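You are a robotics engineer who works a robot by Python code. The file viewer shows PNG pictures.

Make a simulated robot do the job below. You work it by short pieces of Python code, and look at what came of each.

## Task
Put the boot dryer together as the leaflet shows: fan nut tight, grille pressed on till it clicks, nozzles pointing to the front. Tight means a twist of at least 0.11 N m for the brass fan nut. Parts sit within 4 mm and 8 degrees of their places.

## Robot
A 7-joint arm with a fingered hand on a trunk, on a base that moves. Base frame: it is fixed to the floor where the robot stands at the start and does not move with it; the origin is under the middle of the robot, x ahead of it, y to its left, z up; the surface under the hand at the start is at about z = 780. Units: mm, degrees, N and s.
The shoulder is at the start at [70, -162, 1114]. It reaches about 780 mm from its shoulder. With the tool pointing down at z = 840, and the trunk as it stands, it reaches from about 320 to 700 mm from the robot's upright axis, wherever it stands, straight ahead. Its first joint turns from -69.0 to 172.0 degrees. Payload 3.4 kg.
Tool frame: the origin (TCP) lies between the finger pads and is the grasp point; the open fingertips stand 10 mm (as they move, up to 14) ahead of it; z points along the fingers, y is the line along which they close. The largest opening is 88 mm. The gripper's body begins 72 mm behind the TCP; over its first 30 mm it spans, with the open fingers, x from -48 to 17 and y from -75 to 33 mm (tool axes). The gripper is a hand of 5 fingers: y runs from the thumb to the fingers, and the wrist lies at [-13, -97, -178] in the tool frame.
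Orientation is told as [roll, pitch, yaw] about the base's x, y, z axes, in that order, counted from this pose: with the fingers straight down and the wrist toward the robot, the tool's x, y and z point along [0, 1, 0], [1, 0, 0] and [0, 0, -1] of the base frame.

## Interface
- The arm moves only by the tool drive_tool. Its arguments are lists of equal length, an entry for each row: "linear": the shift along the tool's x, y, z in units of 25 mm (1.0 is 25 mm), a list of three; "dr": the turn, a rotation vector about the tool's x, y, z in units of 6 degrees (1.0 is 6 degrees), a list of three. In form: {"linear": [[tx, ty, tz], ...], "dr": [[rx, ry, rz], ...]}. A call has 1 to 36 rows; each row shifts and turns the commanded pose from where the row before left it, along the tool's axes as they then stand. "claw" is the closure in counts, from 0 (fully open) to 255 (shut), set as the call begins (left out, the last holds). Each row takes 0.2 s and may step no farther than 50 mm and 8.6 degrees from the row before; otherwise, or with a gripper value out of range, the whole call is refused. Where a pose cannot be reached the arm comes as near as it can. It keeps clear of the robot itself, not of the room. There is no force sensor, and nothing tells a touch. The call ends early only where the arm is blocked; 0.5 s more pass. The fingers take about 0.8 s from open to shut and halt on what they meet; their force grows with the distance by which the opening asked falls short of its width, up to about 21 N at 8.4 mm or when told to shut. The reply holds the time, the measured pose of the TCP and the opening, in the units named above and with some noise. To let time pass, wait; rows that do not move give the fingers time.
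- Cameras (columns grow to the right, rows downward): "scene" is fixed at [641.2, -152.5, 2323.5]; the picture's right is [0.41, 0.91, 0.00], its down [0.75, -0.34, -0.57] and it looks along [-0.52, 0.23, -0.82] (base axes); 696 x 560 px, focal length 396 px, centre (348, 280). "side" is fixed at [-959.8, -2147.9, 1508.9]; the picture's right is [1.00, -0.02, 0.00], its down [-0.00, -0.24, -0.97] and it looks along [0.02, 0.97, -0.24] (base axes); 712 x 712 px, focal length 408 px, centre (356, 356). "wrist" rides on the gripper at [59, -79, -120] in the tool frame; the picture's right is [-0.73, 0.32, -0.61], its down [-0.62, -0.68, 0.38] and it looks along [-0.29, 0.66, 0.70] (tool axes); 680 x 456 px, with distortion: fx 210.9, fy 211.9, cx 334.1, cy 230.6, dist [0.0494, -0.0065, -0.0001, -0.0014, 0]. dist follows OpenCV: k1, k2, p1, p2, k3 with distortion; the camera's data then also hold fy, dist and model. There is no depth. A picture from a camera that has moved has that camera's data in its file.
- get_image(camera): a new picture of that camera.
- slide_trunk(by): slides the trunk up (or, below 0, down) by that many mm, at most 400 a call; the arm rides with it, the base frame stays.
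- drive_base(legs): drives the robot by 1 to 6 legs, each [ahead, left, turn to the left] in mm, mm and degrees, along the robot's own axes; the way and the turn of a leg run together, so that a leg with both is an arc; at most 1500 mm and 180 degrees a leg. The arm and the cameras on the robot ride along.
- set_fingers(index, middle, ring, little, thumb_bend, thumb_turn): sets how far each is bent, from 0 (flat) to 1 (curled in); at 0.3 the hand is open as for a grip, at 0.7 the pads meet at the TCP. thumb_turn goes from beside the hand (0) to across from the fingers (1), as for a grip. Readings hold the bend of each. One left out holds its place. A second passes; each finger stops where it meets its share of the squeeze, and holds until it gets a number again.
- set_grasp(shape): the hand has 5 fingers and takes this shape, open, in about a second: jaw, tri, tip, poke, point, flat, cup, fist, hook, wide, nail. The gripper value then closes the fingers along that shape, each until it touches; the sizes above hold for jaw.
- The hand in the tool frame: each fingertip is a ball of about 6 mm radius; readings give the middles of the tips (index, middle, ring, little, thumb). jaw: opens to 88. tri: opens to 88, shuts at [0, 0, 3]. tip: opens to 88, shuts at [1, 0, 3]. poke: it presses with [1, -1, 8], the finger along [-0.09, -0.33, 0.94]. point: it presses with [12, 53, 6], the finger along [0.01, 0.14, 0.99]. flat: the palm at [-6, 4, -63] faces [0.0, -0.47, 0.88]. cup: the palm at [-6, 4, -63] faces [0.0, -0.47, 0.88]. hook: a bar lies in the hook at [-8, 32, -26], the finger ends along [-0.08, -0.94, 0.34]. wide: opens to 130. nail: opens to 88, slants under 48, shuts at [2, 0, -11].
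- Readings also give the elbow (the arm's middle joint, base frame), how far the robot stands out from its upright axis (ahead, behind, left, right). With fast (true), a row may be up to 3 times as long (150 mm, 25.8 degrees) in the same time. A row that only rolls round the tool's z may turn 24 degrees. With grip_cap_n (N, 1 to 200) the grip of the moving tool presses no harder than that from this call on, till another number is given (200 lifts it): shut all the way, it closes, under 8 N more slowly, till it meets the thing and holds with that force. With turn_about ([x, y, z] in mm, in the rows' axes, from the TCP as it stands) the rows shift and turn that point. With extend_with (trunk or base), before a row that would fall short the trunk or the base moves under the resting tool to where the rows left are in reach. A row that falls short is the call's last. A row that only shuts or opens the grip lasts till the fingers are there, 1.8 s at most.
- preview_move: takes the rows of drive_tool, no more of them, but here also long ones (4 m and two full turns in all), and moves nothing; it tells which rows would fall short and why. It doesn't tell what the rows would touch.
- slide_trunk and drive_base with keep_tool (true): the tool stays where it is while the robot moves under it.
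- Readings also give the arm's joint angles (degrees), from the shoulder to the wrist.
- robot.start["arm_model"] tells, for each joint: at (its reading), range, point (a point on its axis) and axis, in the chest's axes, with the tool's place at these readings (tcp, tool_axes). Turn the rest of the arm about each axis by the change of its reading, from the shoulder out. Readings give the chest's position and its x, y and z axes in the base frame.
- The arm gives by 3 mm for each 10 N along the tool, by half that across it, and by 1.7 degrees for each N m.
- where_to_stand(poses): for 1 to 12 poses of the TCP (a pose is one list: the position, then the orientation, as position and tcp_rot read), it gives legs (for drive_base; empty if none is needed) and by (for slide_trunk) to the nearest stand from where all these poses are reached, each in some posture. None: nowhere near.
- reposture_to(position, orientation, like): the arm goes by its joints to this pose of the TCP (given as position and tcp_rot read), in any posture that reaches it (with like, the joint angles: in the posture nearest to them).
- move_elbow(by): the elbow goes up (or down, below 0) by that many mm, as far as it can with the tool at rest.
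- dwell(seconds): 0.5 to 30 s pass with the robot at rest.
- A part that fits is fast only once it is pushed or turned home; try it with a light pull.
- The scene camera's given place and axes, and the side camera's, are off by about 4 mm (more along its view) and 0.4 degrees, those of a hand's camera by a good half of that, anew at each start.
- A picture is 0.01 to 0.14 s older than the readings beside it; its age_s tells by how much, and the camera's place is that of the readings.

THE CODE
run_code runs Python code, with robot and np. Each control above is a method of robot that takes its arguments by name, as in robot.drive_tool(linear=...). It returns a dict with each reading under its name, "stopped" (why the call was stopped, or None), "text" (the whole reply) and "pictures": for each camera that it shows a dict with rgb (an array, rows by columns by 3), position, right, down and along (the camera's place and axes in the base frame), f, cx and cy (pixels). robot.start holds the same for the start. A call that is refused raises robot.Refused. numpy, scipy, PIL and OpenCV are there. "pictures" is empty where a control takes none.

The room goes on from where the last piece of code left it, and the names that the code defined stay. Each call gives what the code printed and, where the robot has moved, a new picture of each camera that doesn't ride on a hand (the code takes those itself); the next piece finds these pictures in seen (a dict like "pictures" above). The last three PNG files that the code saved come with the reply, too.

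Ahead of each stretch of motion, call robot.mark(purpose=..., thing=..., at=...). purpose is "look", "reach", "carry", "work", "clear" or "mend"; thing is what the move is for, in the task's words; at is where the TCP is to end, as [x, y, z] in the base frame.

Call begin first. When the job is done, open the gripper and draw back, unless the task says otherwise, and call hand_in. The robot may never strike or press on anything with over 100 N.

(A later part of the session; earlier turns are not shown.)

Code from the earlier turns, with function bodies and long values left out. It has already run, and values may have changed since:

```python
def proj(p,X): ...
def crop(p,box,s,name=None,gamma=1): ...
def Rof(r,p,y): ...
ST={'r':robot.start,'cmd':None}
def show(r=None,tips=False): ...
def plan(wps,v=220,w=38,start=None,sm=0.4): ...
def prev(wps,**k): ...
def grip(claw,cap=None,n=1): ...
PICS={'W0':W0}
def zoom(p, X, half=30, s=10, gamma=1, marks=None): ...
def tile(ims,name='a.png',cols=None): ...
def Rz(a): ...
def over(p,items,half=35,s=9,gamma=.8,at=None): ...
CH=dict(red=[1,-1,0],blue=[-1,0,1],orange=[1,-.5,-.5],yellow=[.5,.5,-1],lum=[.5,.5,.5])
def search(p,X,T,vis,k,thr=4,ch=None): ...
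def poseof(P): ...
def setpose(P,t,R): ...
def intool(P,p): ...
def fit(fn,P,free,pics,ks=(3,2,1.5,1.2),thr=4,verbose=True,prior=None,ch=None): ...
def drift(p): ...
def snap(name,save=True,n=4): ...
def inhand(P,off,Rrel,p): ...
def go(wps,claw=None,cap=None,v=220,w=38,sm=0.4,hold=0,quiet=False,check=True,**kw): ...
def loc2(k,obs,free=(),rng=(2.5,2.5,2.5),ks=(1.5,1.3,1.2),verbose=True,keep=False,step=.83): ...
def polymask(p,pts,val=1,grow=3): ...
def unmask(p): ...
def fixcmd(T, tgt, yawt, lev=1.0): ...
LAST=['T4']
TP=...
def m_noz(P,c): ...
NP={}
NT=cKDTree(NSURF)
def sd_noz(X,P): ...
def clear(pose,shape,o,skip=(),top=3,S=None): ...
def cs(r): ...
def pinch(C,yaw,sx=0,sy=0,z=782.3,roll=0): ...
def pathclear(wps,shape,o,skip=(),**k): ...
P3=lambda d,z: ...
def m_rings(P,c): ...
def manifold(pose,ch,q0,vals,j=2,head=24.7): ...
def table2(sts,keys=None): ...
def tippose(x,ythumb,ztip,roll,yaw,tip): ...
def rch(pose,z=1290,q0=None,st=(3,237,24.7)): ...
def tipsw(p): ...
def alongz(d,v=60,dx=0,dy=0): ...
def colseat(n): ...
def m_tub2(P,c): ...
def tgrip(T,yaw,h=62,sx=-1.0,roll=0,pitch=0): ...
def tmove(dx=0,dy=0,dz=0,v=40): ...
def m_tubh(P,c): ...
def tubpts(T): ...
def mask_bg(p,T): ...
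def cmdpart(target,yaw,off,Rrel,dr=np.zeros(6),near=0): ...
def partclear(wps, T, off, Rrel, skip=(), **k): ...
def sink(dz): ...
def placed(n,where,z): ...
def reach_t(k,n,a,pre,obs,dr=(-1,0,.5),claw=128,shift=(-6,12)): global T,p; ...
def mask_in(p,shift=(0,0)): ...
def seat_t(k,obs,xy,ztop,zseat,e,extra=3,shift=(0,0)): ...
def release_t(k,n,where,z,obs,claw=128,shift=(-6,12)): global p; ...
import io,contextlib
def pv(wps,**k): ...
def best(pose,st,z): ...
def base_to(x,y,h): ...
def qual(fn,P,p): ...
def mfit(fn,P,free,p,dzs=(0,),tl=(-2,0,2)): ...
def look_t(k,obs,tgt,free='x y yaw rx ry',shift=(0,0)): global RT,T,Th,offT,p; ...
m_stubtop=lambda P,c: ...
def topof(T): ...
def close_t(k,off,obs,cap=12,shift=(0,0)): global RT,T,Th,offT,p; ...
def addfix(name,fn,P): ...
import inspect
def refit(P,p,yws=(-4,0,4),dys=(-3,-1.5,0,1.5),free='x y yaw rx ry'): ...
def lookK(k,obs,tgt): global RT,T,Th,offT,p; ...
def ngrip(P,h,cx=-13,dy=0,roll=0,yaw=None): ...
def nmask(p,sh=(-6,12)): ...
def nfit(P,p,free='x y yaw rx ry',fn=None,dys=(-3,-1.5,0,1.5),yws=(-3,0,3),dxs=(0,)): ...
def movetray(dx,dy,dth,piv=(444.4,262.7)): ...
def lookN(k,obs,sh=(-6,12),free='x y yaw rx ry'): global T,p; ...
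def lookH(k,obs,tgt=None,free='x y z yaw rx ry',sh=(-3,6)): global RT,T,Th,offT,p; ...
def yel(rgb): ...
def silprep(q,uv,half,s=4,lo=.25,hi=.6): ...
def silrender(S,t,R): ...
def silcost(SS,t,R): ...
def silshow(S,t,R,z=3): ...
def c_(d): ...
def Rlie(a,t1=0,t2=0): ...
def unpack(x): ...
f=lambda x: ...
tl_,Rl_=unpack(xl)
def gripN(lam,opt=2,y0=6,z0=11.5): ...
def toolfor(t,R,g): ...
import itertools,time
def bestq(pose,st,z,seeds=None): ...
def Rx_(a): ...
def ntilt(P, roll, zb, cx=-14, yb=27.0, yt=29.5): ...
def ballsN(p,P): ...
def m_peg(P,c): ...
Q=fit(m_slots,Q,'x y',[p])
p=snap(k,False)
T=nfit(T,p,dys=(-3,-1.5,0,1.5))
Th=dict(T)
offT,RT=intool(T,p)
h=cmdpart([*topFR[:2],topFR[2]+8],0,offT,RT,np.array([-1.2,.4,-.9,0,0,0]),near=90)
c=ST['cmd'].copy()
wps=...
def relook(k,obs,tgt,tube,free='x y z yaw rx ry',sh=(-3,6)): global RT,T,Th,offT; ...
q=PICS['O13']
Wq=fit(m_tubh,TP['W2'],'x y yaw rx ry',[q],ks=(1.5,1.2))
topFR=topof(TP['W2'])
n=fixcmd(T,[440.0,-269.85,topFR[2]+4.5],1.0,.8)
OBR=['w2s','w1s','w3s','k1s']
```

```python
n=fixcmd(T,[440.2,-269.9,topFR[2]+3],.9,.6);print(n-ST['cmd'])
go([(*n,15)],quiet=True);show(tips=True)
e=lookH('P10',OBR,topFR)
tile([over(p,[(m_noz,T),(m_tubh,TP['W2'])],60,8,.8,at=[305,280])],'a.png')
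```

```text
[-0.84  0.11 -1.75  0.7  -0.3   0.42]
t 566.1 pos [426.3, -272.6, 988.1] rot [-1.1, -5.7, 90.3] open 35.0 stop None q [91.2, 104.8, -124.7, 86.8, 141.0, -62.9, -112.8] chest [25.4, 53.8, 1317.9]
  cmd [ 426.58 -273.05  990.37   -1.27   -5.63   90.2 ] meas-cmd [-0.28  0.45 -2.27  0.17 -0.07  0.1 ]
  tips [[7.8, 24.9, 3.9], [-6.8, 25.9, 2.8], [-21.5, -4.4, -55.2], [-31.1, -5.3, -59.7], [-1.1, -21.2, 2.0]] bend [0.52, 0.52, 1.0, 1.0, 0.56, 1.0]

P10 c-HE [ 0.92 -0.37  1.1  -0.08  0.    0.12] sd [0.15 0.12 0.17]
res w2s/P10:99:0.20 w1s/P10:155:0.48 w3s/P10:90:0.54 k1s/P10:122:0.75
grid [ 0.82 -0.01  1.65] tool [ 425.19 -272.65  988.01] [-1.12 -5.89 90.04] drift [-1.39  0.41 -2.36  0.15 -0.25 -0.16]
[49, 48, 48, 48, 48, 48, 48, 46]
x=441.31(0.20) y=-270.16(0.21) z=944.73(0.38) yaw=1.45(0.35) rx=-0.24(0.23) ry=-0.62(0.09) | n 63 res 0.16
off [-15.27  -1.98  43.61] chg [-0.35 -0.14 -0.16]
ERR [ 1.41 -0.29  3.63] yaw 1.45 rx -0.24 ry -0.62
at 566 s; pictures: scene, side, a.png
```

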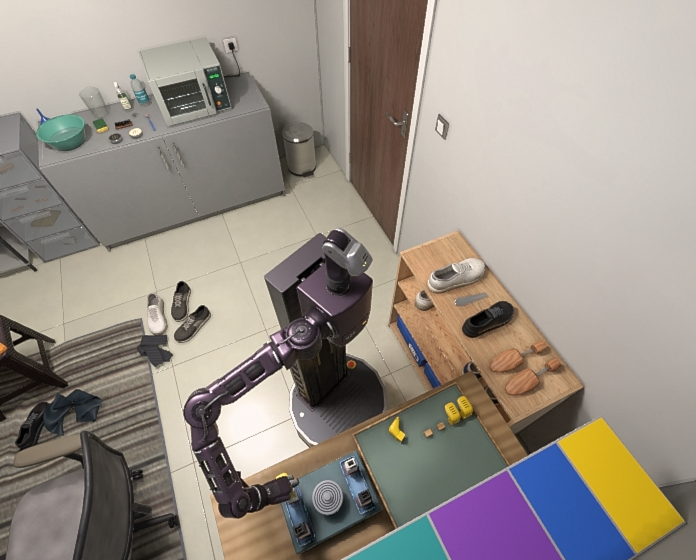

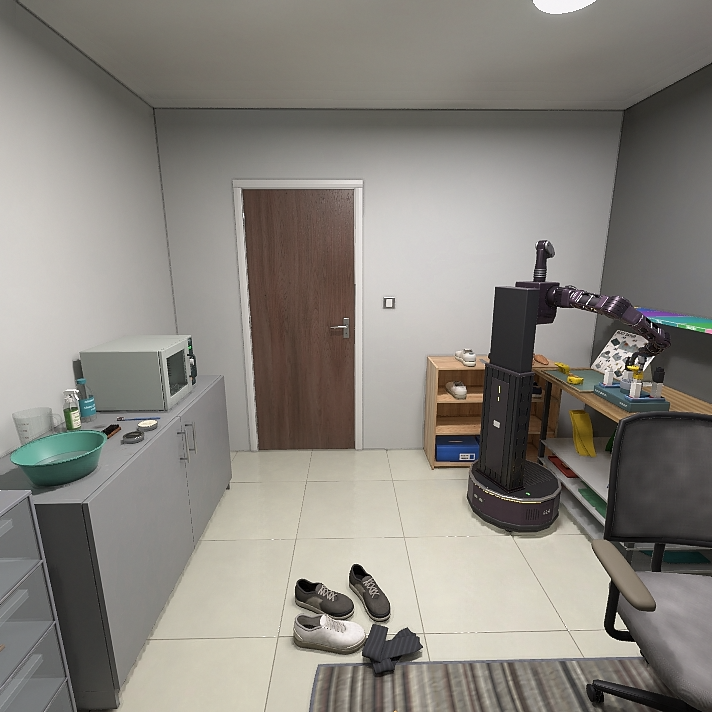

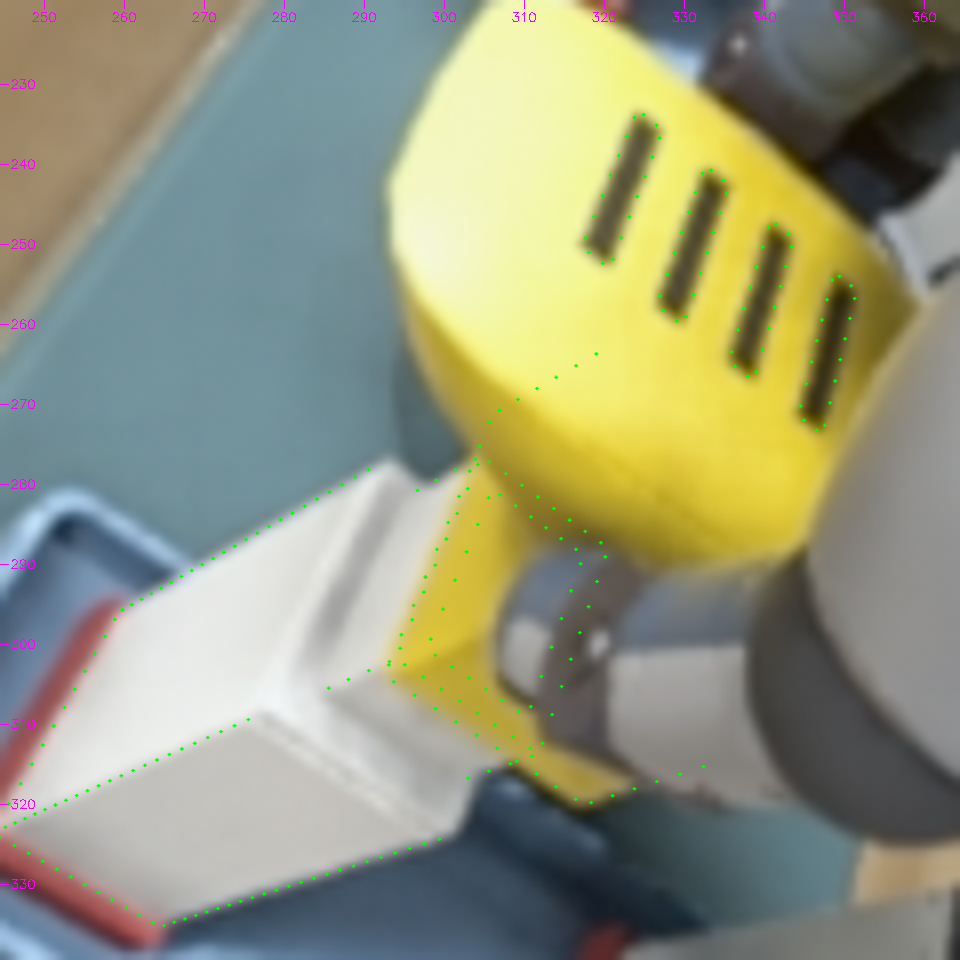

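```python
go([(*(ST['cmd']+[-1.3,.1,-.8,0,0,0]),15)],quiet=True);show()
e=lookH('P11',OBR,topFR)
```

```text
t 566.8 pos [423.8, -272.9, 987.7] rot [-1.2, -5.7, 90.4] open 35.0 stop None q [91.2, 104.9, -124.9, 87.1, 140.9, -62.6, -113.0] chest [25.5, 53.8, 1317.9]
  cmd [ 425.28 -272.95  989.57   -1.27   -5.63   90.2 ] meas-cmd [-1.48  0.05 -1.87  0.07 -0.07  0.2 ]

P11 c-HE [ 0.34  0.71  0.42 -0.1  -0.    0.14] sd [0.15 0.12 0.17]
res w2s/P11:99:0.20 w1s/P11:155:0.50 w3s/P11:96:0.51 k1s/P11:122:0.81
grid [-0.01 -0.84  0.82] tool [ 423.66 -272.16  986.86] [-1.2  -5.86 90.15] drift [-1.62  0.79 -2.71  0.07 -0.23 -0.06]
[49, 49, 49, 49, 49, 49, 49, 48]
x=439.28(0.21) y=-269.92(0.21) z=943.37(0.38) yaw=0.65(0.33) rx=-0.18(0.22) ry=-0.28(0.10) | n 65 res 0.16
off [-14.71  -2.25  43.81] chg [ 0.56 -0.26  0.2 ]
ERR [-0.62 -0.05  2.27] yaw 0.65 rx -0.18 ry -0.28
at 567 s; pictures: scene, side
```

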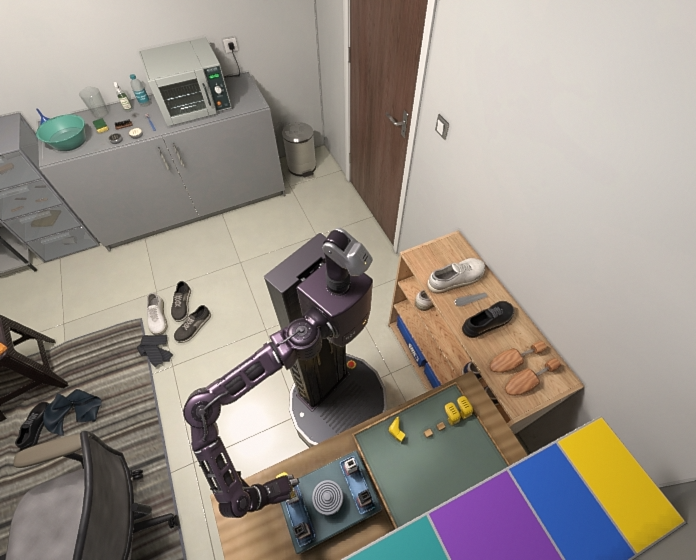

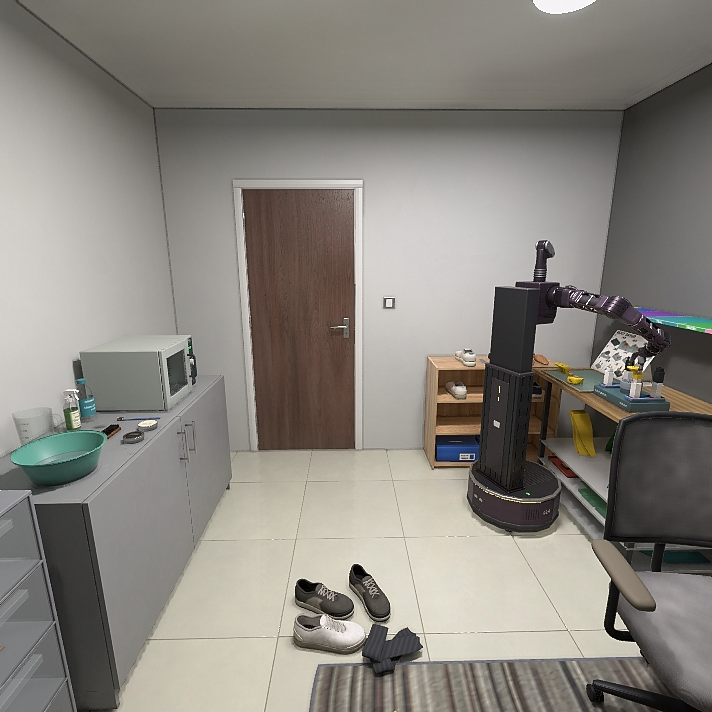

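```python
d0=drift(p)[2];sink(e[2]+5.5)
e=lookH('P12',OBR,topFR);print('drift z change',drift(p)[2]-d0)
tile([over(p,[(m_noz,T),(m_tubh,TP['W2'])],60,8,.8,at=[305,280])],'a.png')
```

```text
t 567.7 pos [424.7, -272.2, 979.1] rot [-1.3, -5.8, 90.2] open 35.0 stop None q [95.4, 105.1, -128.6, 86.4, 139.8, -63.0, -112.7] chest [26.3, 52.3, 1314.3]
  cmd [ 425.28 -272.95  981.8    -1.27   -5.63   90.2 ] meas-cmd [-0.58  0.75 -2.7  -0.03 -0.17 -0.  ]

P12 c-HE [ 0.92  0.13  0.77 -0.11  0.02  0.07] sd [0.15 0.11 0.19]
res w2s/P12:92:0.18 w1s/P12:155:0.47 w3s/P12:91:0.49 k1s/P12:100:0.62
grid [ 0.82 -0.01  0.82] tool [ 423.64 -272.42  978.71] [-1.2  -5.92 90.1 ] drift [-1.64  0.54 -3.09  0.07 -0.29 -0.1 ]
[49, 49, 49, 49, 48, 47, 46, 45]
x=439.08(0.21) y=-270.31(0.22) z=935.23(0.40) yaw=0.13(0.32) rx=-0.01(0.24) ry=-0.13(0.10) | n 65 res 0.16
off [-14.54  -2.42  43.77] chg [ 0.17 -0.17 -0.03]
ERR [-0.82 -0.44 -5.87] yaw 0.13 rx -0.01 ry -0.13
drift z change -0.38131973593078783
at 568 s; pictures: scene, side, a.png
```

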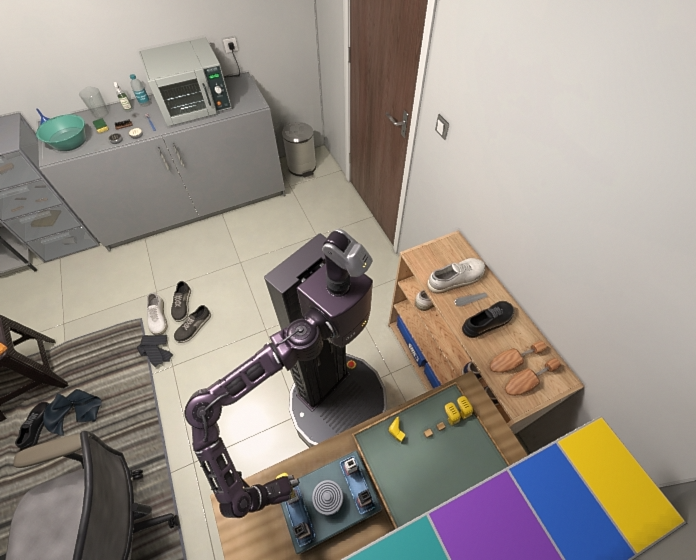

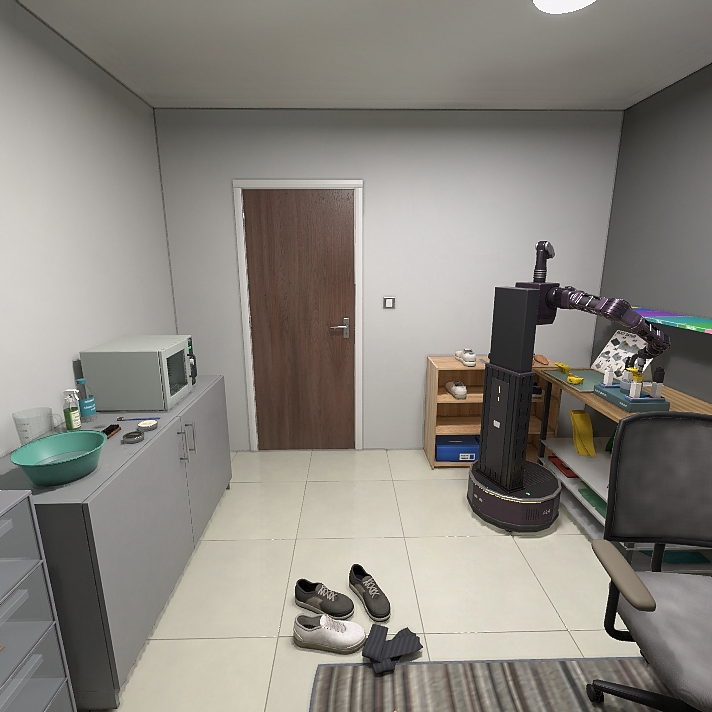

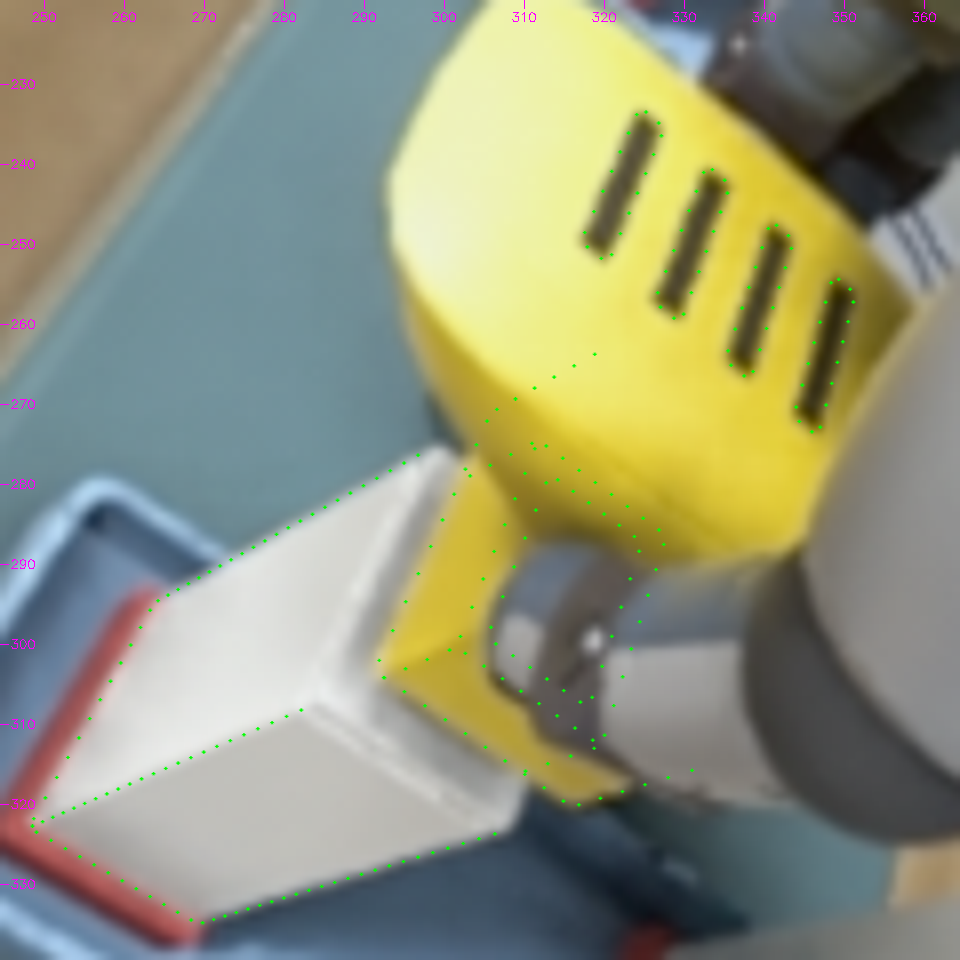

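```python
zs=TP['W2']['z']+73.5
robot.mark(purpose='work',thing='nozzle',at=[float(v) for v in ST['cmd'][:3]-[0,0,14]])
sink(T['z']-zs+2.5)
e=lookH('P13',OBR,[*topFR[:2],zs]);print('drift z change',drift(p)[2]-d0)
tile([over(p,[(m_noz,T),(m_tubh,TP['W2'])],60,8,.8,at=[305,280]),zoom(p,[298,302],30,16,.8,[])],'a.png')
```

```text
t 568.5 pos [424.8, -272.2, 966.0] rot [-1.3, -5.8, 90.2] open 34.6 stop None q [94.4, 105.0, -127.7, 86.5, 140.1, -63.0, -112.8] chest [25.1, 52.6, 1300.9]
  cmd [ 425.28 -272.95  967.57   -1.27   -5.63   90.2 ] meas-cmd [-0.48  0.75 -1.57 -0.03 -0.17 -0.  ]

P13 c-HE [ 0.43 -0.22  0.27 -0.06  0.01  0.07] sd [0.15 0.11 0.23]
res w2s/P13:85:0.16 w1s/P13:155:0.51 w3s/P13:90:0.35 k1s/P13:72:0.82
grid [-0.01 -0.01  0.82] tool [ 423.27 -272.52  966.07] [-1.24 -5.87 90.14] drift [-2.01  0.44 -1.5   0.03 -0.24 -0.06]
[37, 36, 36, 36, 35, 31, 30, 29]
x=439.29(0.25) y=-274.52(0.26) z=925.43(0.53) yaw=-1.70(0.39) rx=-3.23(0.30) ry=-0.76(0.11) | n 57 res 0.17
off [-15.14  -6.19  40.55] chg [-0.6  -3.78 -3.22]
ERR [-0.61 -4.65  1.93] yaw -1.70 rx -3.23 ry -0.76
drift z change 1.2075261134962147
at 568 s; pictures: scene, side, a.png
```

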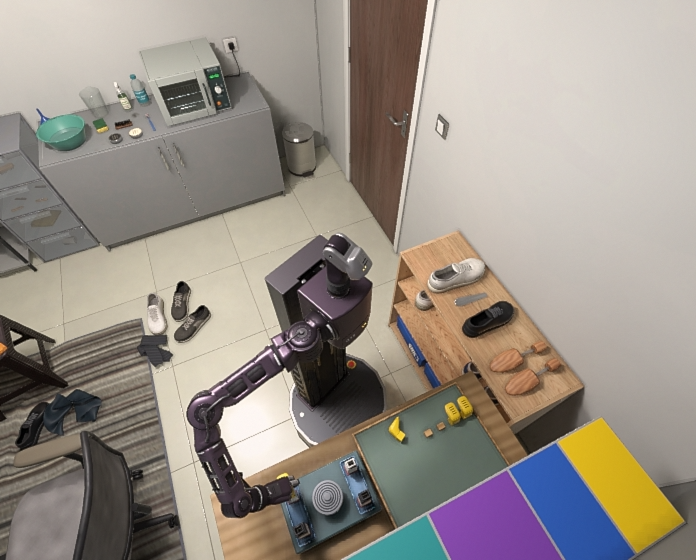

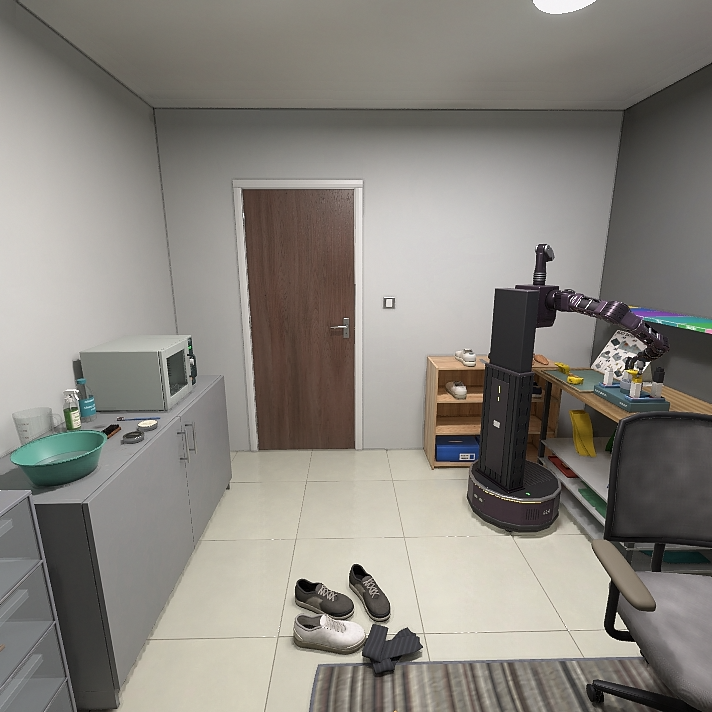

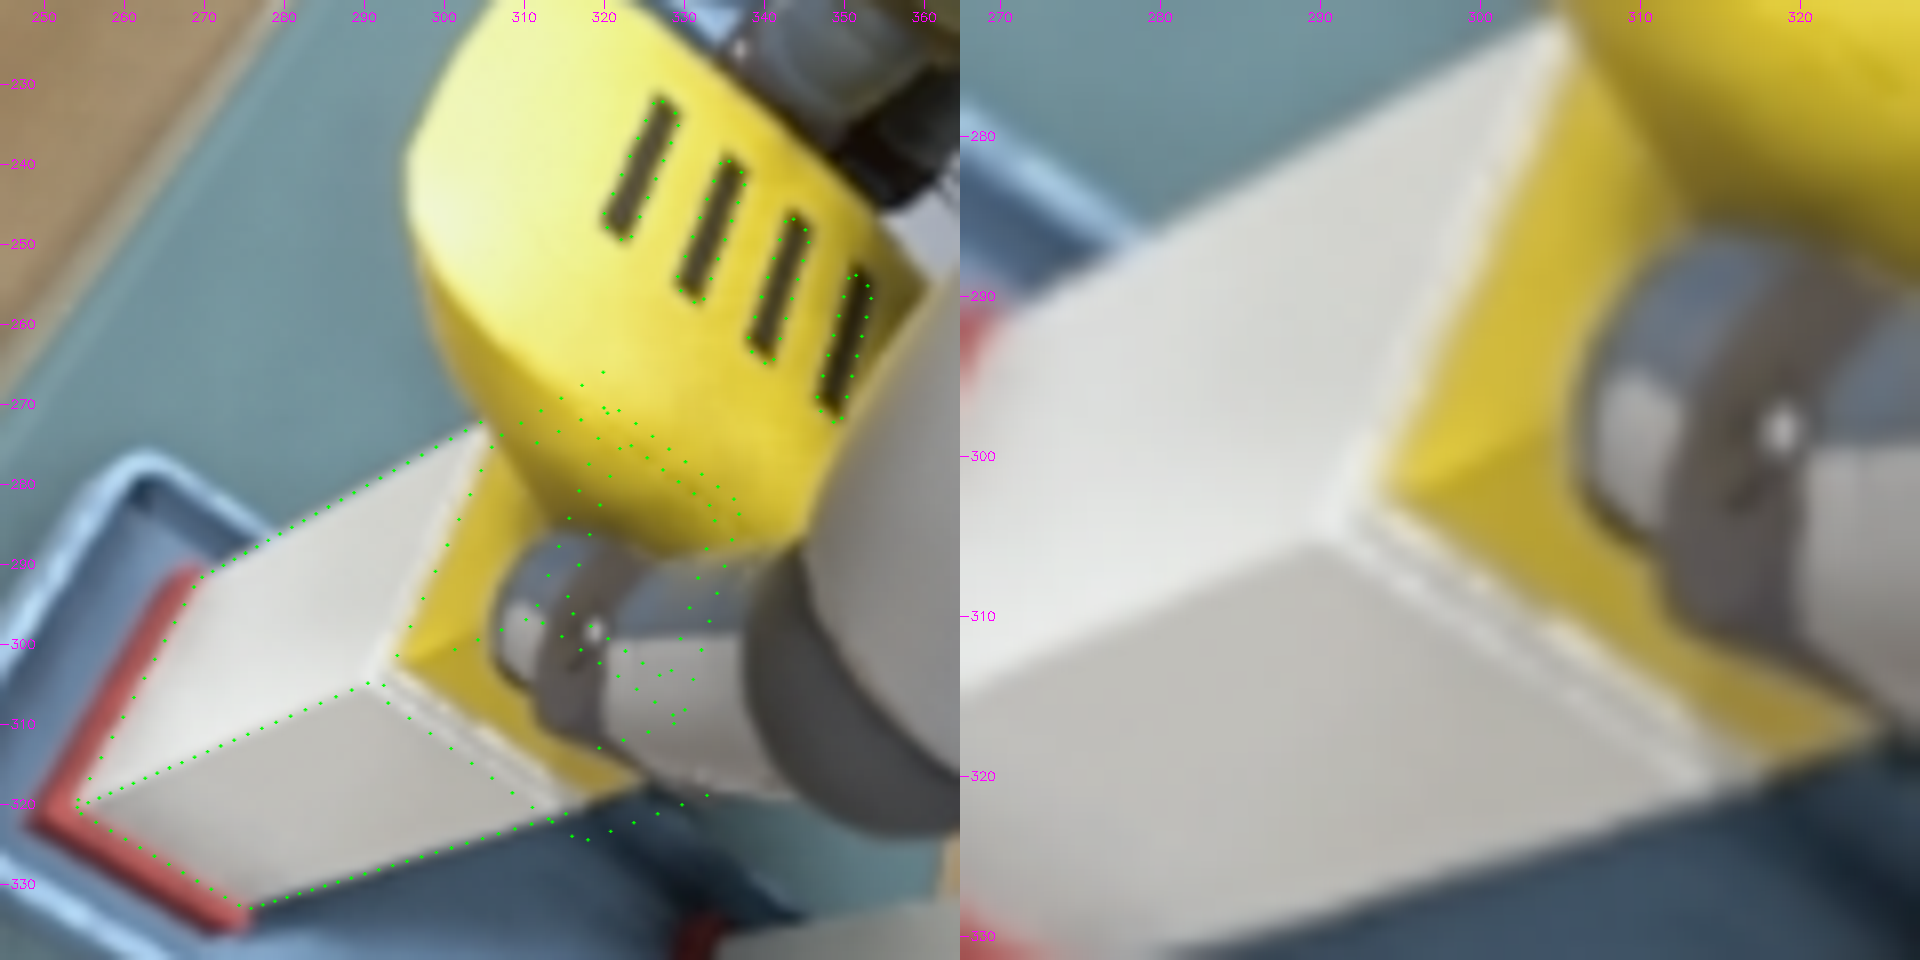

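```python
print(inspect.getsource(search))
for z0 in (922,923.5,925,927):
    Q=fit(m_noz,{**T,'x':439.3,'y':-270.2,'z':z0,'yaw':.3,'rx':0,'ry':-.2},'x y z yaw rx ry',[p],ks=(1.5,1.2),ch=2)
Q=fit(m_noz,{**T,'x':439.3,'y':-270.2,'z':924,'yaw':.3,'rx':0,'ry':-.2},'x y z yaw rx ry',[p],ks=(1.5,1.2),ch=2)
tile([over(p,[(m_noz,Q)],45,10,.8,at=[320,285]),zoom(PICS['N14'],[290,295],30,15,.6,[])],'a.png')
```

```text
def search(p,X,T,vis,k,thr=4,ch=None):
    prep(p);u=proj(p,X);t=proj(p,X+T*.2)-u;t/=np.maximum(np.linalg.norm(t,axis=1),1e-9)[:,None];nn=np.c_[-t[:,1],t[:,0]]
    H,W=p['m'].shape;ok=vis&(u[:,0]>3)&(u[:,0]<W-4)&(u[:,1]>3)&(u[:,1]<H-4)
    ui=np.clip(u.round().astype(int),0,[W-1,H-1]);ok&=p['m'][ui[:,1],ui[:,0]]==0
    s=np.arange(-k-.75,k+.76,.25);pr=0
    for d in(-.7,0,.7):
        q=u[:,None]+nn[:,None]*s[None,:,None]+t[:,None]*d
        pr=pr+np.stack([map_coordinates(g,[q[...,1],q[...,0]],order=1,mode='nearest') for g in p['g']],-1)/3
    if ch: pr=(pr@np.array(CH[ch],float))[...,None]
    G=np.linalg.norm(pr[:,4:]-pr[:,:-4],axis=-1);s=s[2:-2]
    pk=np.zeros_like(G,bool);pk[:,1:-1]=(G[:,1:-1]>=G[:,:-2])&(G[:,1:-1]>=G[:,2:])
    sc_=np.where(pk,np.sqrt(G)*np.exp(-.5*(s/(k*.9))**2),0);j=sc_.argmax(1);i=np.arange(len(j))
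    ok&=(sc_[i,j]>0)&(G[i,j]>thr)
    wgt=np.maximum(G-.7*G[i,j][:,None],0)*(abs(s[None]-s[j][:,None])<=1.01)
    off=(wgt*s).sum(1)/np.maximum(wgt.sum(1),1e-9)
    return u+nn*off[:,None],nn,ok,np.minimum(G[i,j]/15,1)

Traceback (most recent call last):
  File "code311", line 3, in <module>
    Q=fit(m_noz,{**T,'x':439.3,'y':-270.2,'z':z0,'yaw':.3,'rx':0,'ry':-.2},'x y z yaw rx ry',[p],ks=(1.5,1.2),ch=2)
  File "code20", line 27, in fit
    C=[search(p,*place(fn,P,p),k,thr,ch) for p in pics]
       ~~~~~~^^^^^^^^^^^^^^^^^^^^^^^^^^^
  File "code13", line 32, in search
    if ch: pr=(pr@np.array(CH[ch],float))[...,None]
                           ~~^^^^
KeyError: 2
at 568 s; pictures: none, as the robot has not moved
```

```python
print(CH);CH['yb']=[.5,.5,-1]
for z0 in (922,923.5,925,927):
    Q=fit(m_noz,{**T,'x':439.3,'y':-270.2,'z':z0,'yaw':.3,'rx':0,'ry':-.2},'x y z yaw rx ry',[p],ks=(1.5,1.2),ch='yb')
Q=fit(m_noz,{**T,'x':439.3,'y':-270.2,'z':924,'yaw':.3,'rx':0,'ry':-.2},'x y z yaw rx ry',[p],ks=(1.5,1.2),ch='yb')
Q2=fit(m_noz,{**T,'x':439.3,'y':-270.2,'z':923.5,'yaw':.3,'rx':0,'ry':-.2},'x y yaw rx ry',[p],ks=(1.5,1.2),ch='yb')
tile([over(p,[(m_noz,Q)],45,10,.8,at=[320,285]),zoom(PICS['N14'],[290,295],30,15,.6,[])],'a.png')
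```

```text
{'red': [1, -1, 0], 'blue': [-1, 0, 1], 'orange': [1, -0.5, -0.5], 'yellow': [0.5, 0.5, -1], 'lum': [0.5, 0.5, 0.5]}
x=441.40(3.95) y=-265.70(7.65) z=920.40(9.74) yaw=-2.86(1.24) rx=-7.14(1.74) ry=0.38(2.61) | n 19 res 0.08
x=439.60(0.20) y=-269.29(0.23) z=924.79(0.41) yaw=0.55(0.41) rx=0.26(0.24) ry=-0.76(0.09) | n 45 res 0.12
x=439.57(0.26) y=-269.49(0.29) z=924.86(0.55) yaw=0.04(0.45) rx=-0.39(0.29) ry=-0.77(0.10) | n 46 res 0.15
x=438.15(0.19) y=-270.78(0.20) z=927.78(0.43) yaw=0.73(0.22) rx=1.78(0.20) ry=1.32(0.05) | n 29 res 0.06
x=439.66(0.27) y=-269.29(0.30) z=924.64(0.57) yaw=0.27(0.51) rx=-0.06(0.32) ry=-0.75(0.11) | n 44 res 0.15
x=440.19(0.13) y=-268.74(0.23) yaw=0.24(0.62) rx=-0.24(0.33) ry=-0.66(0.11) | n 46 res 0.20
at 568 s; pictures: a.png
```

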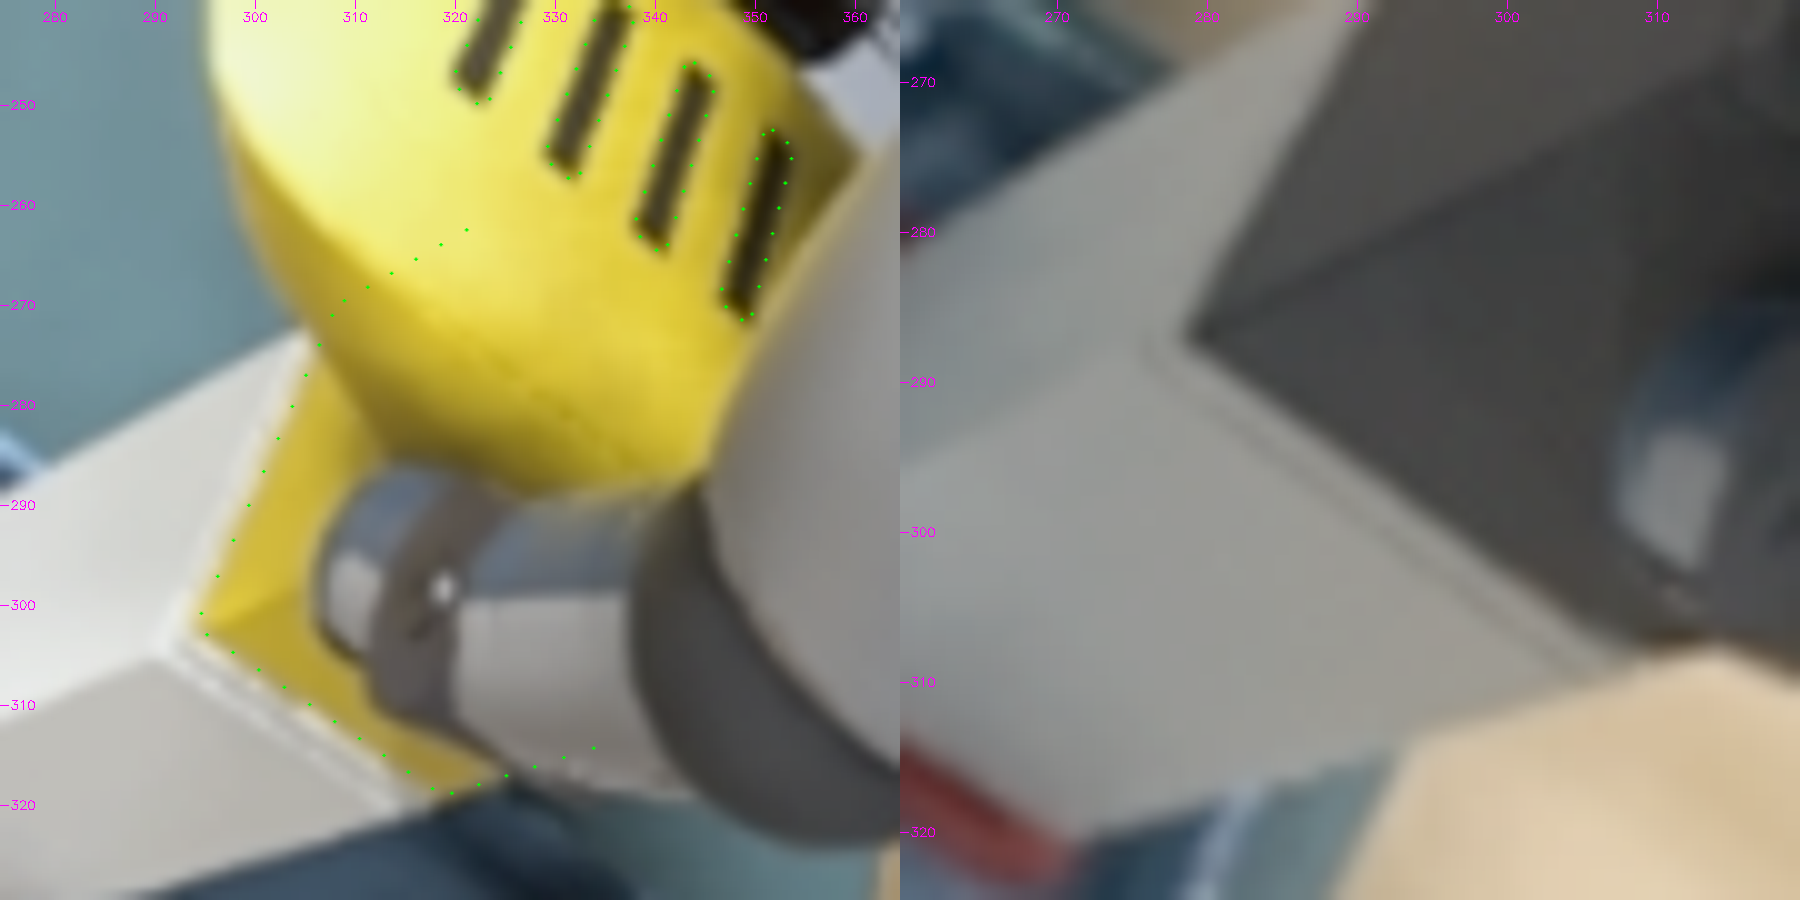

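```python
NP['N2']=setpose(NP['N2'],np.array([439.8,-269.6,924.0]),Rz(.5))
S2=[[0,60,-60,90,100,-50,60],[45,36,-35,35,-91,61,100],[20,100,-66,90,-23,51,63],[70,45,-100,100,35,-55,75]]
t0=time.time()
for lam in (20,):
    g=gripN(lam,2,6.5);a=toolfor(tl_,Rl_,g);b=toolfor(np.array([544,-270,989.]),np.eye(3),g)
    for s_ in ((25,260,10),(25,260,-10),(25,260,-25),(25,180,-10),(25,180,-30)):
      for cz in (1230,1320,1410):
        r1=bestq(a,s_,cz,S2);r2=bestq(b,s_,cz,S2)
        print(s_,cz,'pick %3.0f(%d) q%s | place %3.0f(%d) q%s el%s'%(r1[0],r1[3].argmin()+1,r1[2].round().astype(int),r2[0],r2[3].argmin()+1,r2[2].round().astype(int),r2[4].round()))
print(time.time()-t0)
```

```text
(25, 260, 10) 1230 pick   1(2) q[-14 -22   3 121 -47 -74  62] | place   9(6) q[  82   83 -114   98    2  -72   40] el[ 236. -174. 1210.]
(25, 260, 10) 1320 pick   2(2) q[-14 -21   8 103 -49 -58  74] | place  13(6) q[ 28  72 -61  85 -10 -68  42] el[ 238. -156. 1221.]
(25, 260, 10) 1410 pick   9(6) q[ -1  15 -37  78 -30 -72 125] | place  20(6) q[ 24  58 -61  64 -21 -61  49] el[ 251. -117. 1247.]
(25, 260, -10) 1230 pick   1(2) q[-11 -22 -16 110 -51 -74  63] | place  10(6) q[  88   52 -119   87    8  -71   40] el[ 233. -171. 1208.]
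(25, 260, -10) 1320 pick   1(6) q[  0   3 -39  92 -36 -80  98] | place  17(6) q[ 45  45 -65  74 -17 -64  23] el[ 203. -139. 1162.]
(25, 260, -10) 1410 pick  18(6) q[  4  -1 -38  65 -42 -63 112] | place  29(6) q[ 40  33 -63  49 -31 -52  36] el[ 223.  -88. 1211.]
(25, 260, -25) 1230 pick   1(2) q[ -9 -22 -30 101 -51 -74  65] | place  14(6) q[ 61  30 -71  74  -9 -66  10] el[ 190. -142. 1104.]
(25, 260, -25) 1320 pick   6(6) q[  4  -5 -47  82 -38 -75  94] | place  24(6) q[ 53  23 -68  58 -21 -57  18] el[ 196. -106. 1150.]
(25, 260, -25) 1410 pick  14(2) q[ 10  -9 -51  53 -41 -59 113] | place   9(4) q[  57    3 -124   12    1  -39   57] el[ 251.  -15. 1229.]
(25, 180, -10) 1230 pick  -7(6) q[-10 -22 -30 102 -57 -80  78] | place   1(6) q[ 103   34 -146   96   23  -80   60] el[ 297. -194. 1267.]
(25, 180, -10) 1320 pick   1(2) q[ -8 -22 -23  82 -60 -66  90] | place   4(6) q[ 42  39 -64  83 -20 -77  20] el[ 213. -196. 1140.]
(25, 180, -10) 1410 pick  13(6) q[  9  -9 -49  53 -42 -68 123] | place  15(6) q[ 37  30 -62  61 -31 -66  31] el[ 219. -151. 1193.]
(25, 180, -30) 1230 pick -18(2) q[ -6 -22 -49  90 -53 -80  81] | place   4(6) q[ 59  18 -71  78 -14 -77   7] el[ 199. -185. 1082.]
(25, 180, -30) 1320 pick   4(2) q[  2 -19 -52  68 -49 -73  99] | place  21(2) q[ 35  -2 -29  63 -51 -51  -7] el[ 186.  -73. 1081.]
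(25, 180, -30) 1410 pick  -8(2) q[ 22 -22 -90  31 -19 -63 134] | place  23(2) q[ 48   0 -71  30 -40 -51  35] el[ 222.  -86. 1209.]
34.88788962364197
at 568 s; pictures: none, as the robot has not moved
```

```python
g=gripN(20,2,6.5);a=toolfor(tl_,Rl_,g);b=toolfor(np.array([544,-270,989.]),np.eye(3),g)
r=robot.where_to_stand(poses=[[float(v) for v in a],[float(v) for v in b]]);print(r['text'])
robot.mark(purpose='clear',thing='nozzle',at=[float(v) for v in ST['cmd'][:3]+[0,0,110]])
grip(100,n=2)
sink(-110)
k='P14';p=snap(k,False);nmask(p,(-8,16));loc2(k,['w2s','w1s','w3s','k1s'])
Q=fit(m_noz,NP['N2'],'x y z yaw rx ry',[p],ks=(2,1.5,1.2))
tile([over(p,[(m_noz,Q),(m_tubh,TP['W2'])],55,9,.8)],'a.png')
```

```text
legs: []
by: 0.0
t 570.0 pos [424.3, -272.5, 964.4] rot [-1.3, -5.8, 90.2] open 53.2 stop None q [94.5, 104.9, -127.9, 86.4, 140.2, -62.8, -113.0] chest [25.5, 52.4, 1300.9]
  cmd [ 425.28 -272.95  967.57   -1.27   -5.63   90.2 ] meas-cmd [-0.98  0.45 -3.17 -0.03 -0.17 -0.  ]
  tips [[7.3, 32.9, 3.4], [-7.9, 32.3, 2.7], [-20.1, -6.5, -48.1], [-31.0, -6.9, -52.3], [-0.2, -33.3, 1.5]] bend [0.45, 0.46, 0.95, 0.97, 0.47, 1.0]
t 572.0 pos [424.6, -274.4, 1074.0] rot [-1.3, -5.8, 90.2] open 53.3 stop None q [93.6, 105.0, -127.0, 86.6, 140.3, -62.9, -112.9] chest [25.9, 51.6, 1408.3]
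  cmd [ 425.28 -272.95 1077.57   -1.27   -5.63   90.2 ] meas-cmd [-0.68 -1.45 -3.57 -0.03 -0.17 -0.  ]

P14 c-HE [ 1.13  0.03  0.87 -0.07  0.01  0.07] sd [0.23 0.16 0.26]
res w2s/P14:100:0.31 w1s/P14:153:0.44 w3s/P14:98:0.33 k1s/P14:125:0.54
grid [ 0.82 -0.01  1.65] tool [ 423.58 -273.37 1073.76] [-1.3  -5.88 90.12] drift [-1.7  -0.42 -3.81 -0.03 -0.25 -0.08]
x=439.91(0.32) y=-269.36(0.30) z=923.68(0.95) yaw=0.28(0.38) rx=-0.13(0.27) ry=-0.38(0.17) | n 102 res 0.21
at 572 s; pictures: scene, side, a.png
```

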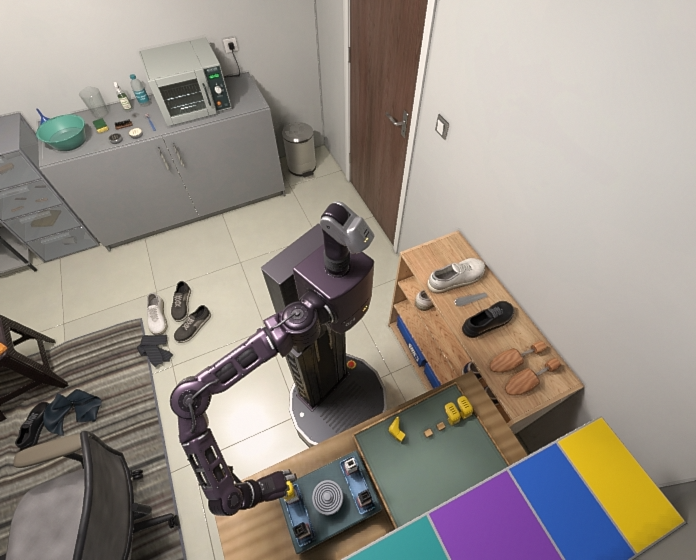

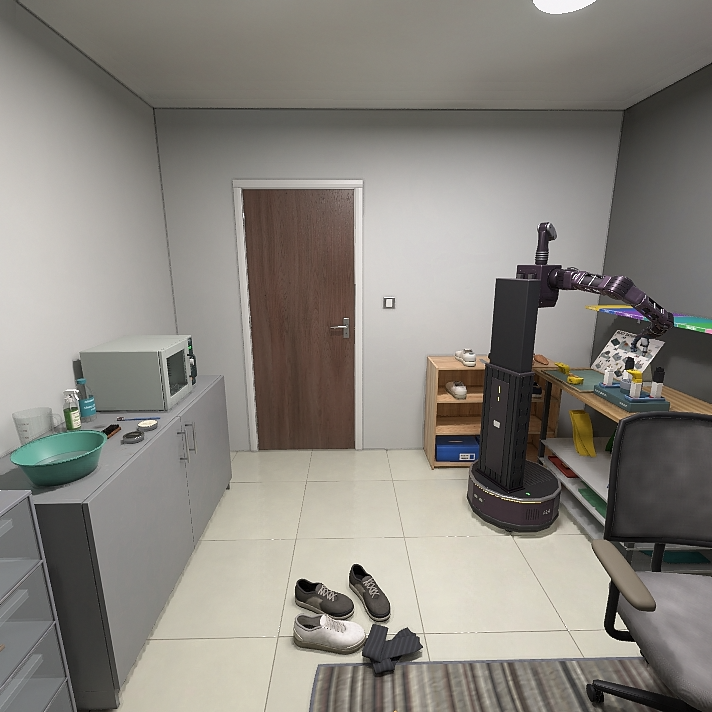

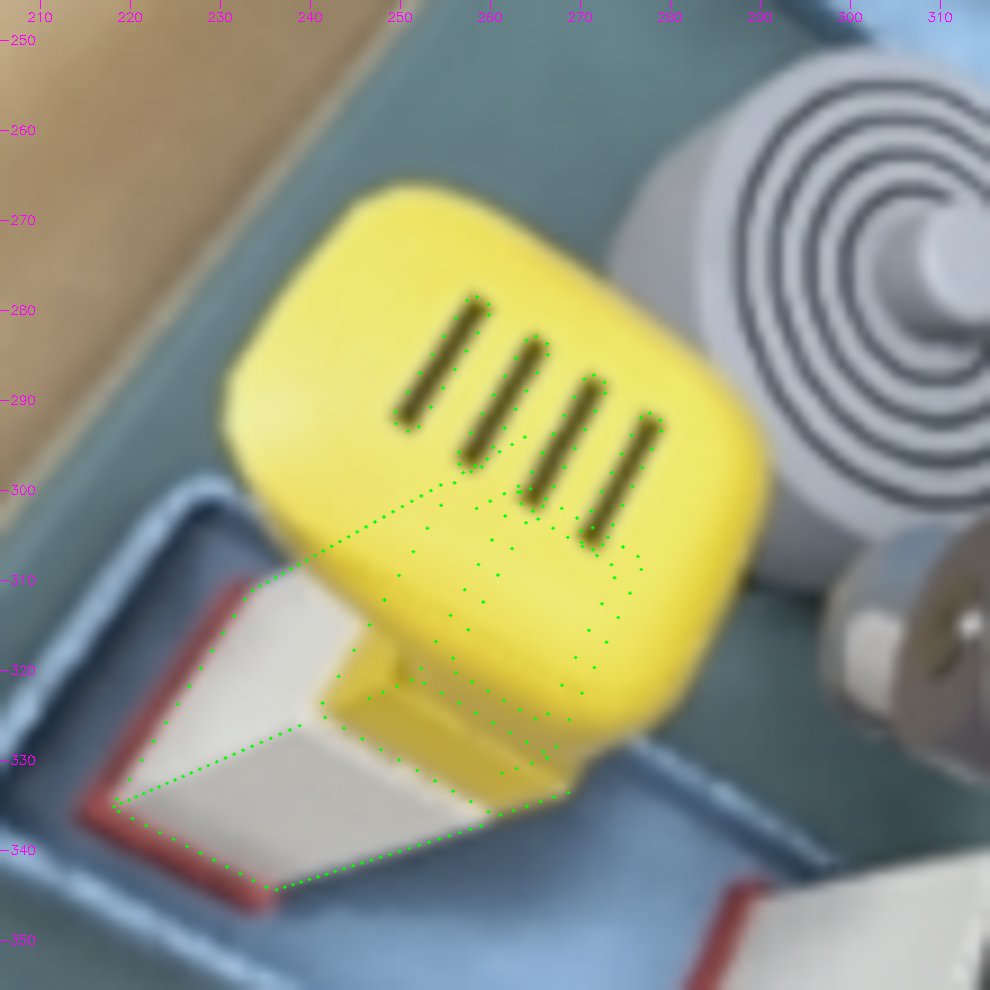

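```python
NP['N2']=setpose(NP['N2'],np.array([439.9,-269.4,923.8]),Rz(.3));addfix('n2s',m_noz,NP['N2'])
print({k_:v for k_,v in ST['r'].items() if 'out' in k_ or 'ahead' in k_})
robot.mark(purpose='mend',thing='nozzle',at=[float(v) for v in a[:3]])
base_to(22,255,-10)
c=ST['cmd'].copy()
Ra=Rof(*a[3:]);pre=np.r_[a[:3]-Ra[:,2]*55,a[3:]];print(a,pre)
for wps in ([(300,-60,1050,0,0,15),(370,80,970,6,0,-35),(*(pre+[-5,-5,30,0,0,0]),),(*pre,100),(*a,50)],
            [(260,-60,1020,0,0,0),(350,90,950,6,0,-45),(*pre,100),(*a,50)]):
    print(pv(wps))
```

```text
{'stands out': [297.0, 261.0, 261.0, 626.0]}
[27.6 55.1 22.3] [16.059683273535324, 202.0139103421766, -32.3]
None [21.9, 256.6, -10.0]
cmd [ 181.89 -232.58 1074.57   -1.19   -5.63   58.  ] meas [ 181.9 -234.2 1074.9   -1.1   -5.8   58. ]
t 574.2 pos [181.9, -234.2, 1074.9] rot [-1.1, -5.8, 58.0] open 53.3 stop None q [93.6, 105.0, -127.0, 86.5, 140.4, -63.0, -112.9] chest [18.5, 255.1, 1408.7]
  cmd [ 181.89 -232.58 1074.57   -1.19   -5.63   58.  ] meas-cmd [ 0.01 -1.62  0.33  0.09 -0.17 -0.  ]
[412.62 150.69 814.38  13.31  -0.68 -61.37] [401.2  145.18 867.9   13.31  -0.68 -61.37]
would fall short: row 16, 17 (row 16: joint 6, 7 at its end (1 is at the shoulder); short by 17.0 mm and 5.0 degrees; another posture of the arm reaches the last pose; wi
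would fall short: row 13 (row 13: joint 6 at its end (1 is at the shoulder); short by 16.0 mm and 4.0 degrees; another posture of the arm reaches the last pose; with exte
at 574 s; pictures: scene, side
```

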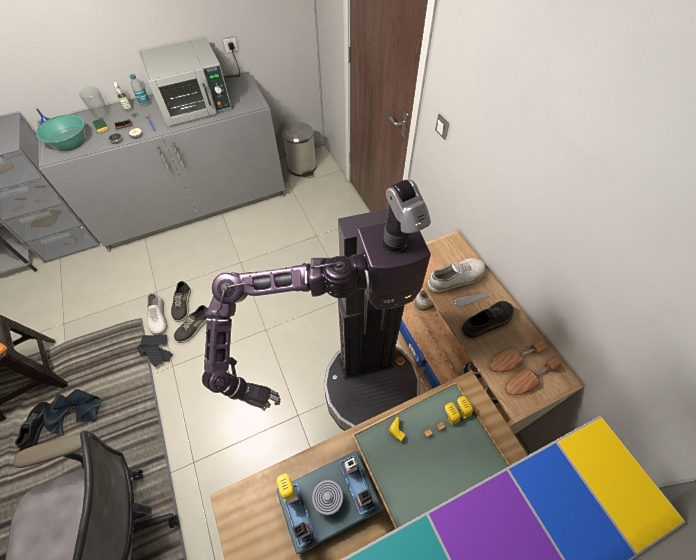

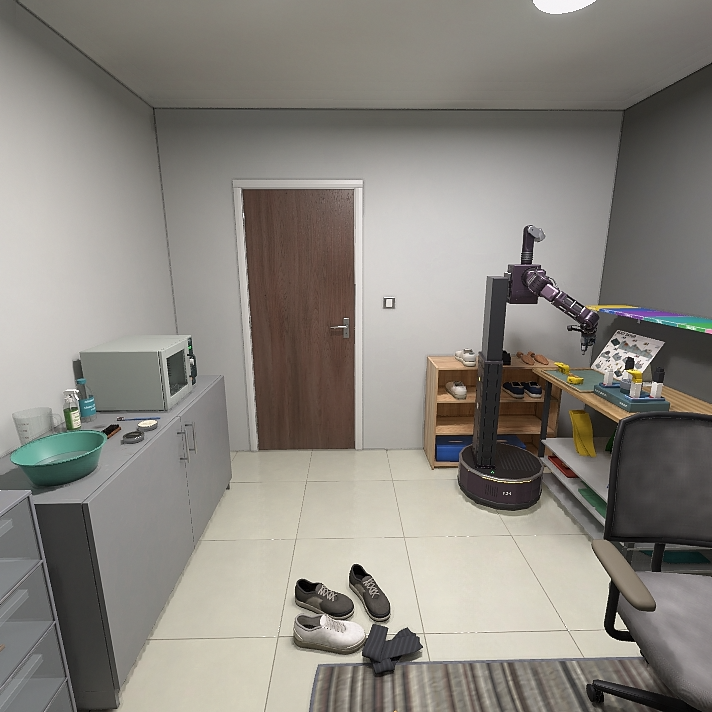

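```python
def pvf(wps,**k):
    with contextlib.redirect_stdout(io.StringIO()): t=prev(wps,**k)
    return '%d rows '%(len(plan(wps,**k))-1)+t.split('\n')[0][:420]
V={'A':[(300,-60,1050,0,0,15),(370,80,970,6,0,-35),(*(pre+[-5,-5,30,0,0,0]),),(*pre,100),(*a,50)],
'B':[(290,-40,1040,0,0,40),(385,110,920,0,0,10),(400,145,880,8,0,-35),(*pre,100),(*a,50)],
'C':[(260,-60,1040,0,0,40),(330,80,900,0,0,0),(370,130,870,6,0,-40),(*pre,100),(*a,50)],
'D':[(300,-40,1040,-10,0,30),(400,110,940,-12,0,-25),(420,150,880,-5,0,-61),(*pre,100),(*a,50)],
'E':[(300,-40,1040,15,0,30),(380,110,940,25,0,-25),(395,140,890,25,0,-61),(*pre,100),(*a,50)],
'F':[(300,-40,1040,0,-15,30),(380,110,940,5,-20,-25),(395,140,880,12,-12,-61),(*pre,100),(*a,50)],
'G':[(300,-40,1040,0,15,30),(380,110,940,5,20,-25),(395,140,880,12,12,-61),(*pre,100),(*a,50)]}
for k_,w_ in V.items(): print(k_,pvf(w_))
```

```text
A 25 rows would fall short: row 16, 17 (row 16: joint 6, 7 at its end (1 is at the shoulder); short by 17.0 mm and 5.0 degrees; another posture of the arm reaches the last pose; with extend_with the robot looks for a place from which the rows are in reach)
B 27 rows every row is in reach
C 26 rows every row is in reach
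D 28 rows every row is in reach
E 27 rows every row is in reach
F 27 rows would fall short: row 6, 7, 8, 9, 10, 11, 12, 13, 14, 15 (row 6: joint 3, 5 at its end (1 is at the shoulder); short by 22.0 mm and 3.0 degrees; another posture of the arm reaches the last pose; with extend_with the robot looks for a place from which the rows are in reach)
G 28 rows every row is in reach
at 574 s; pictures: scene, side
```

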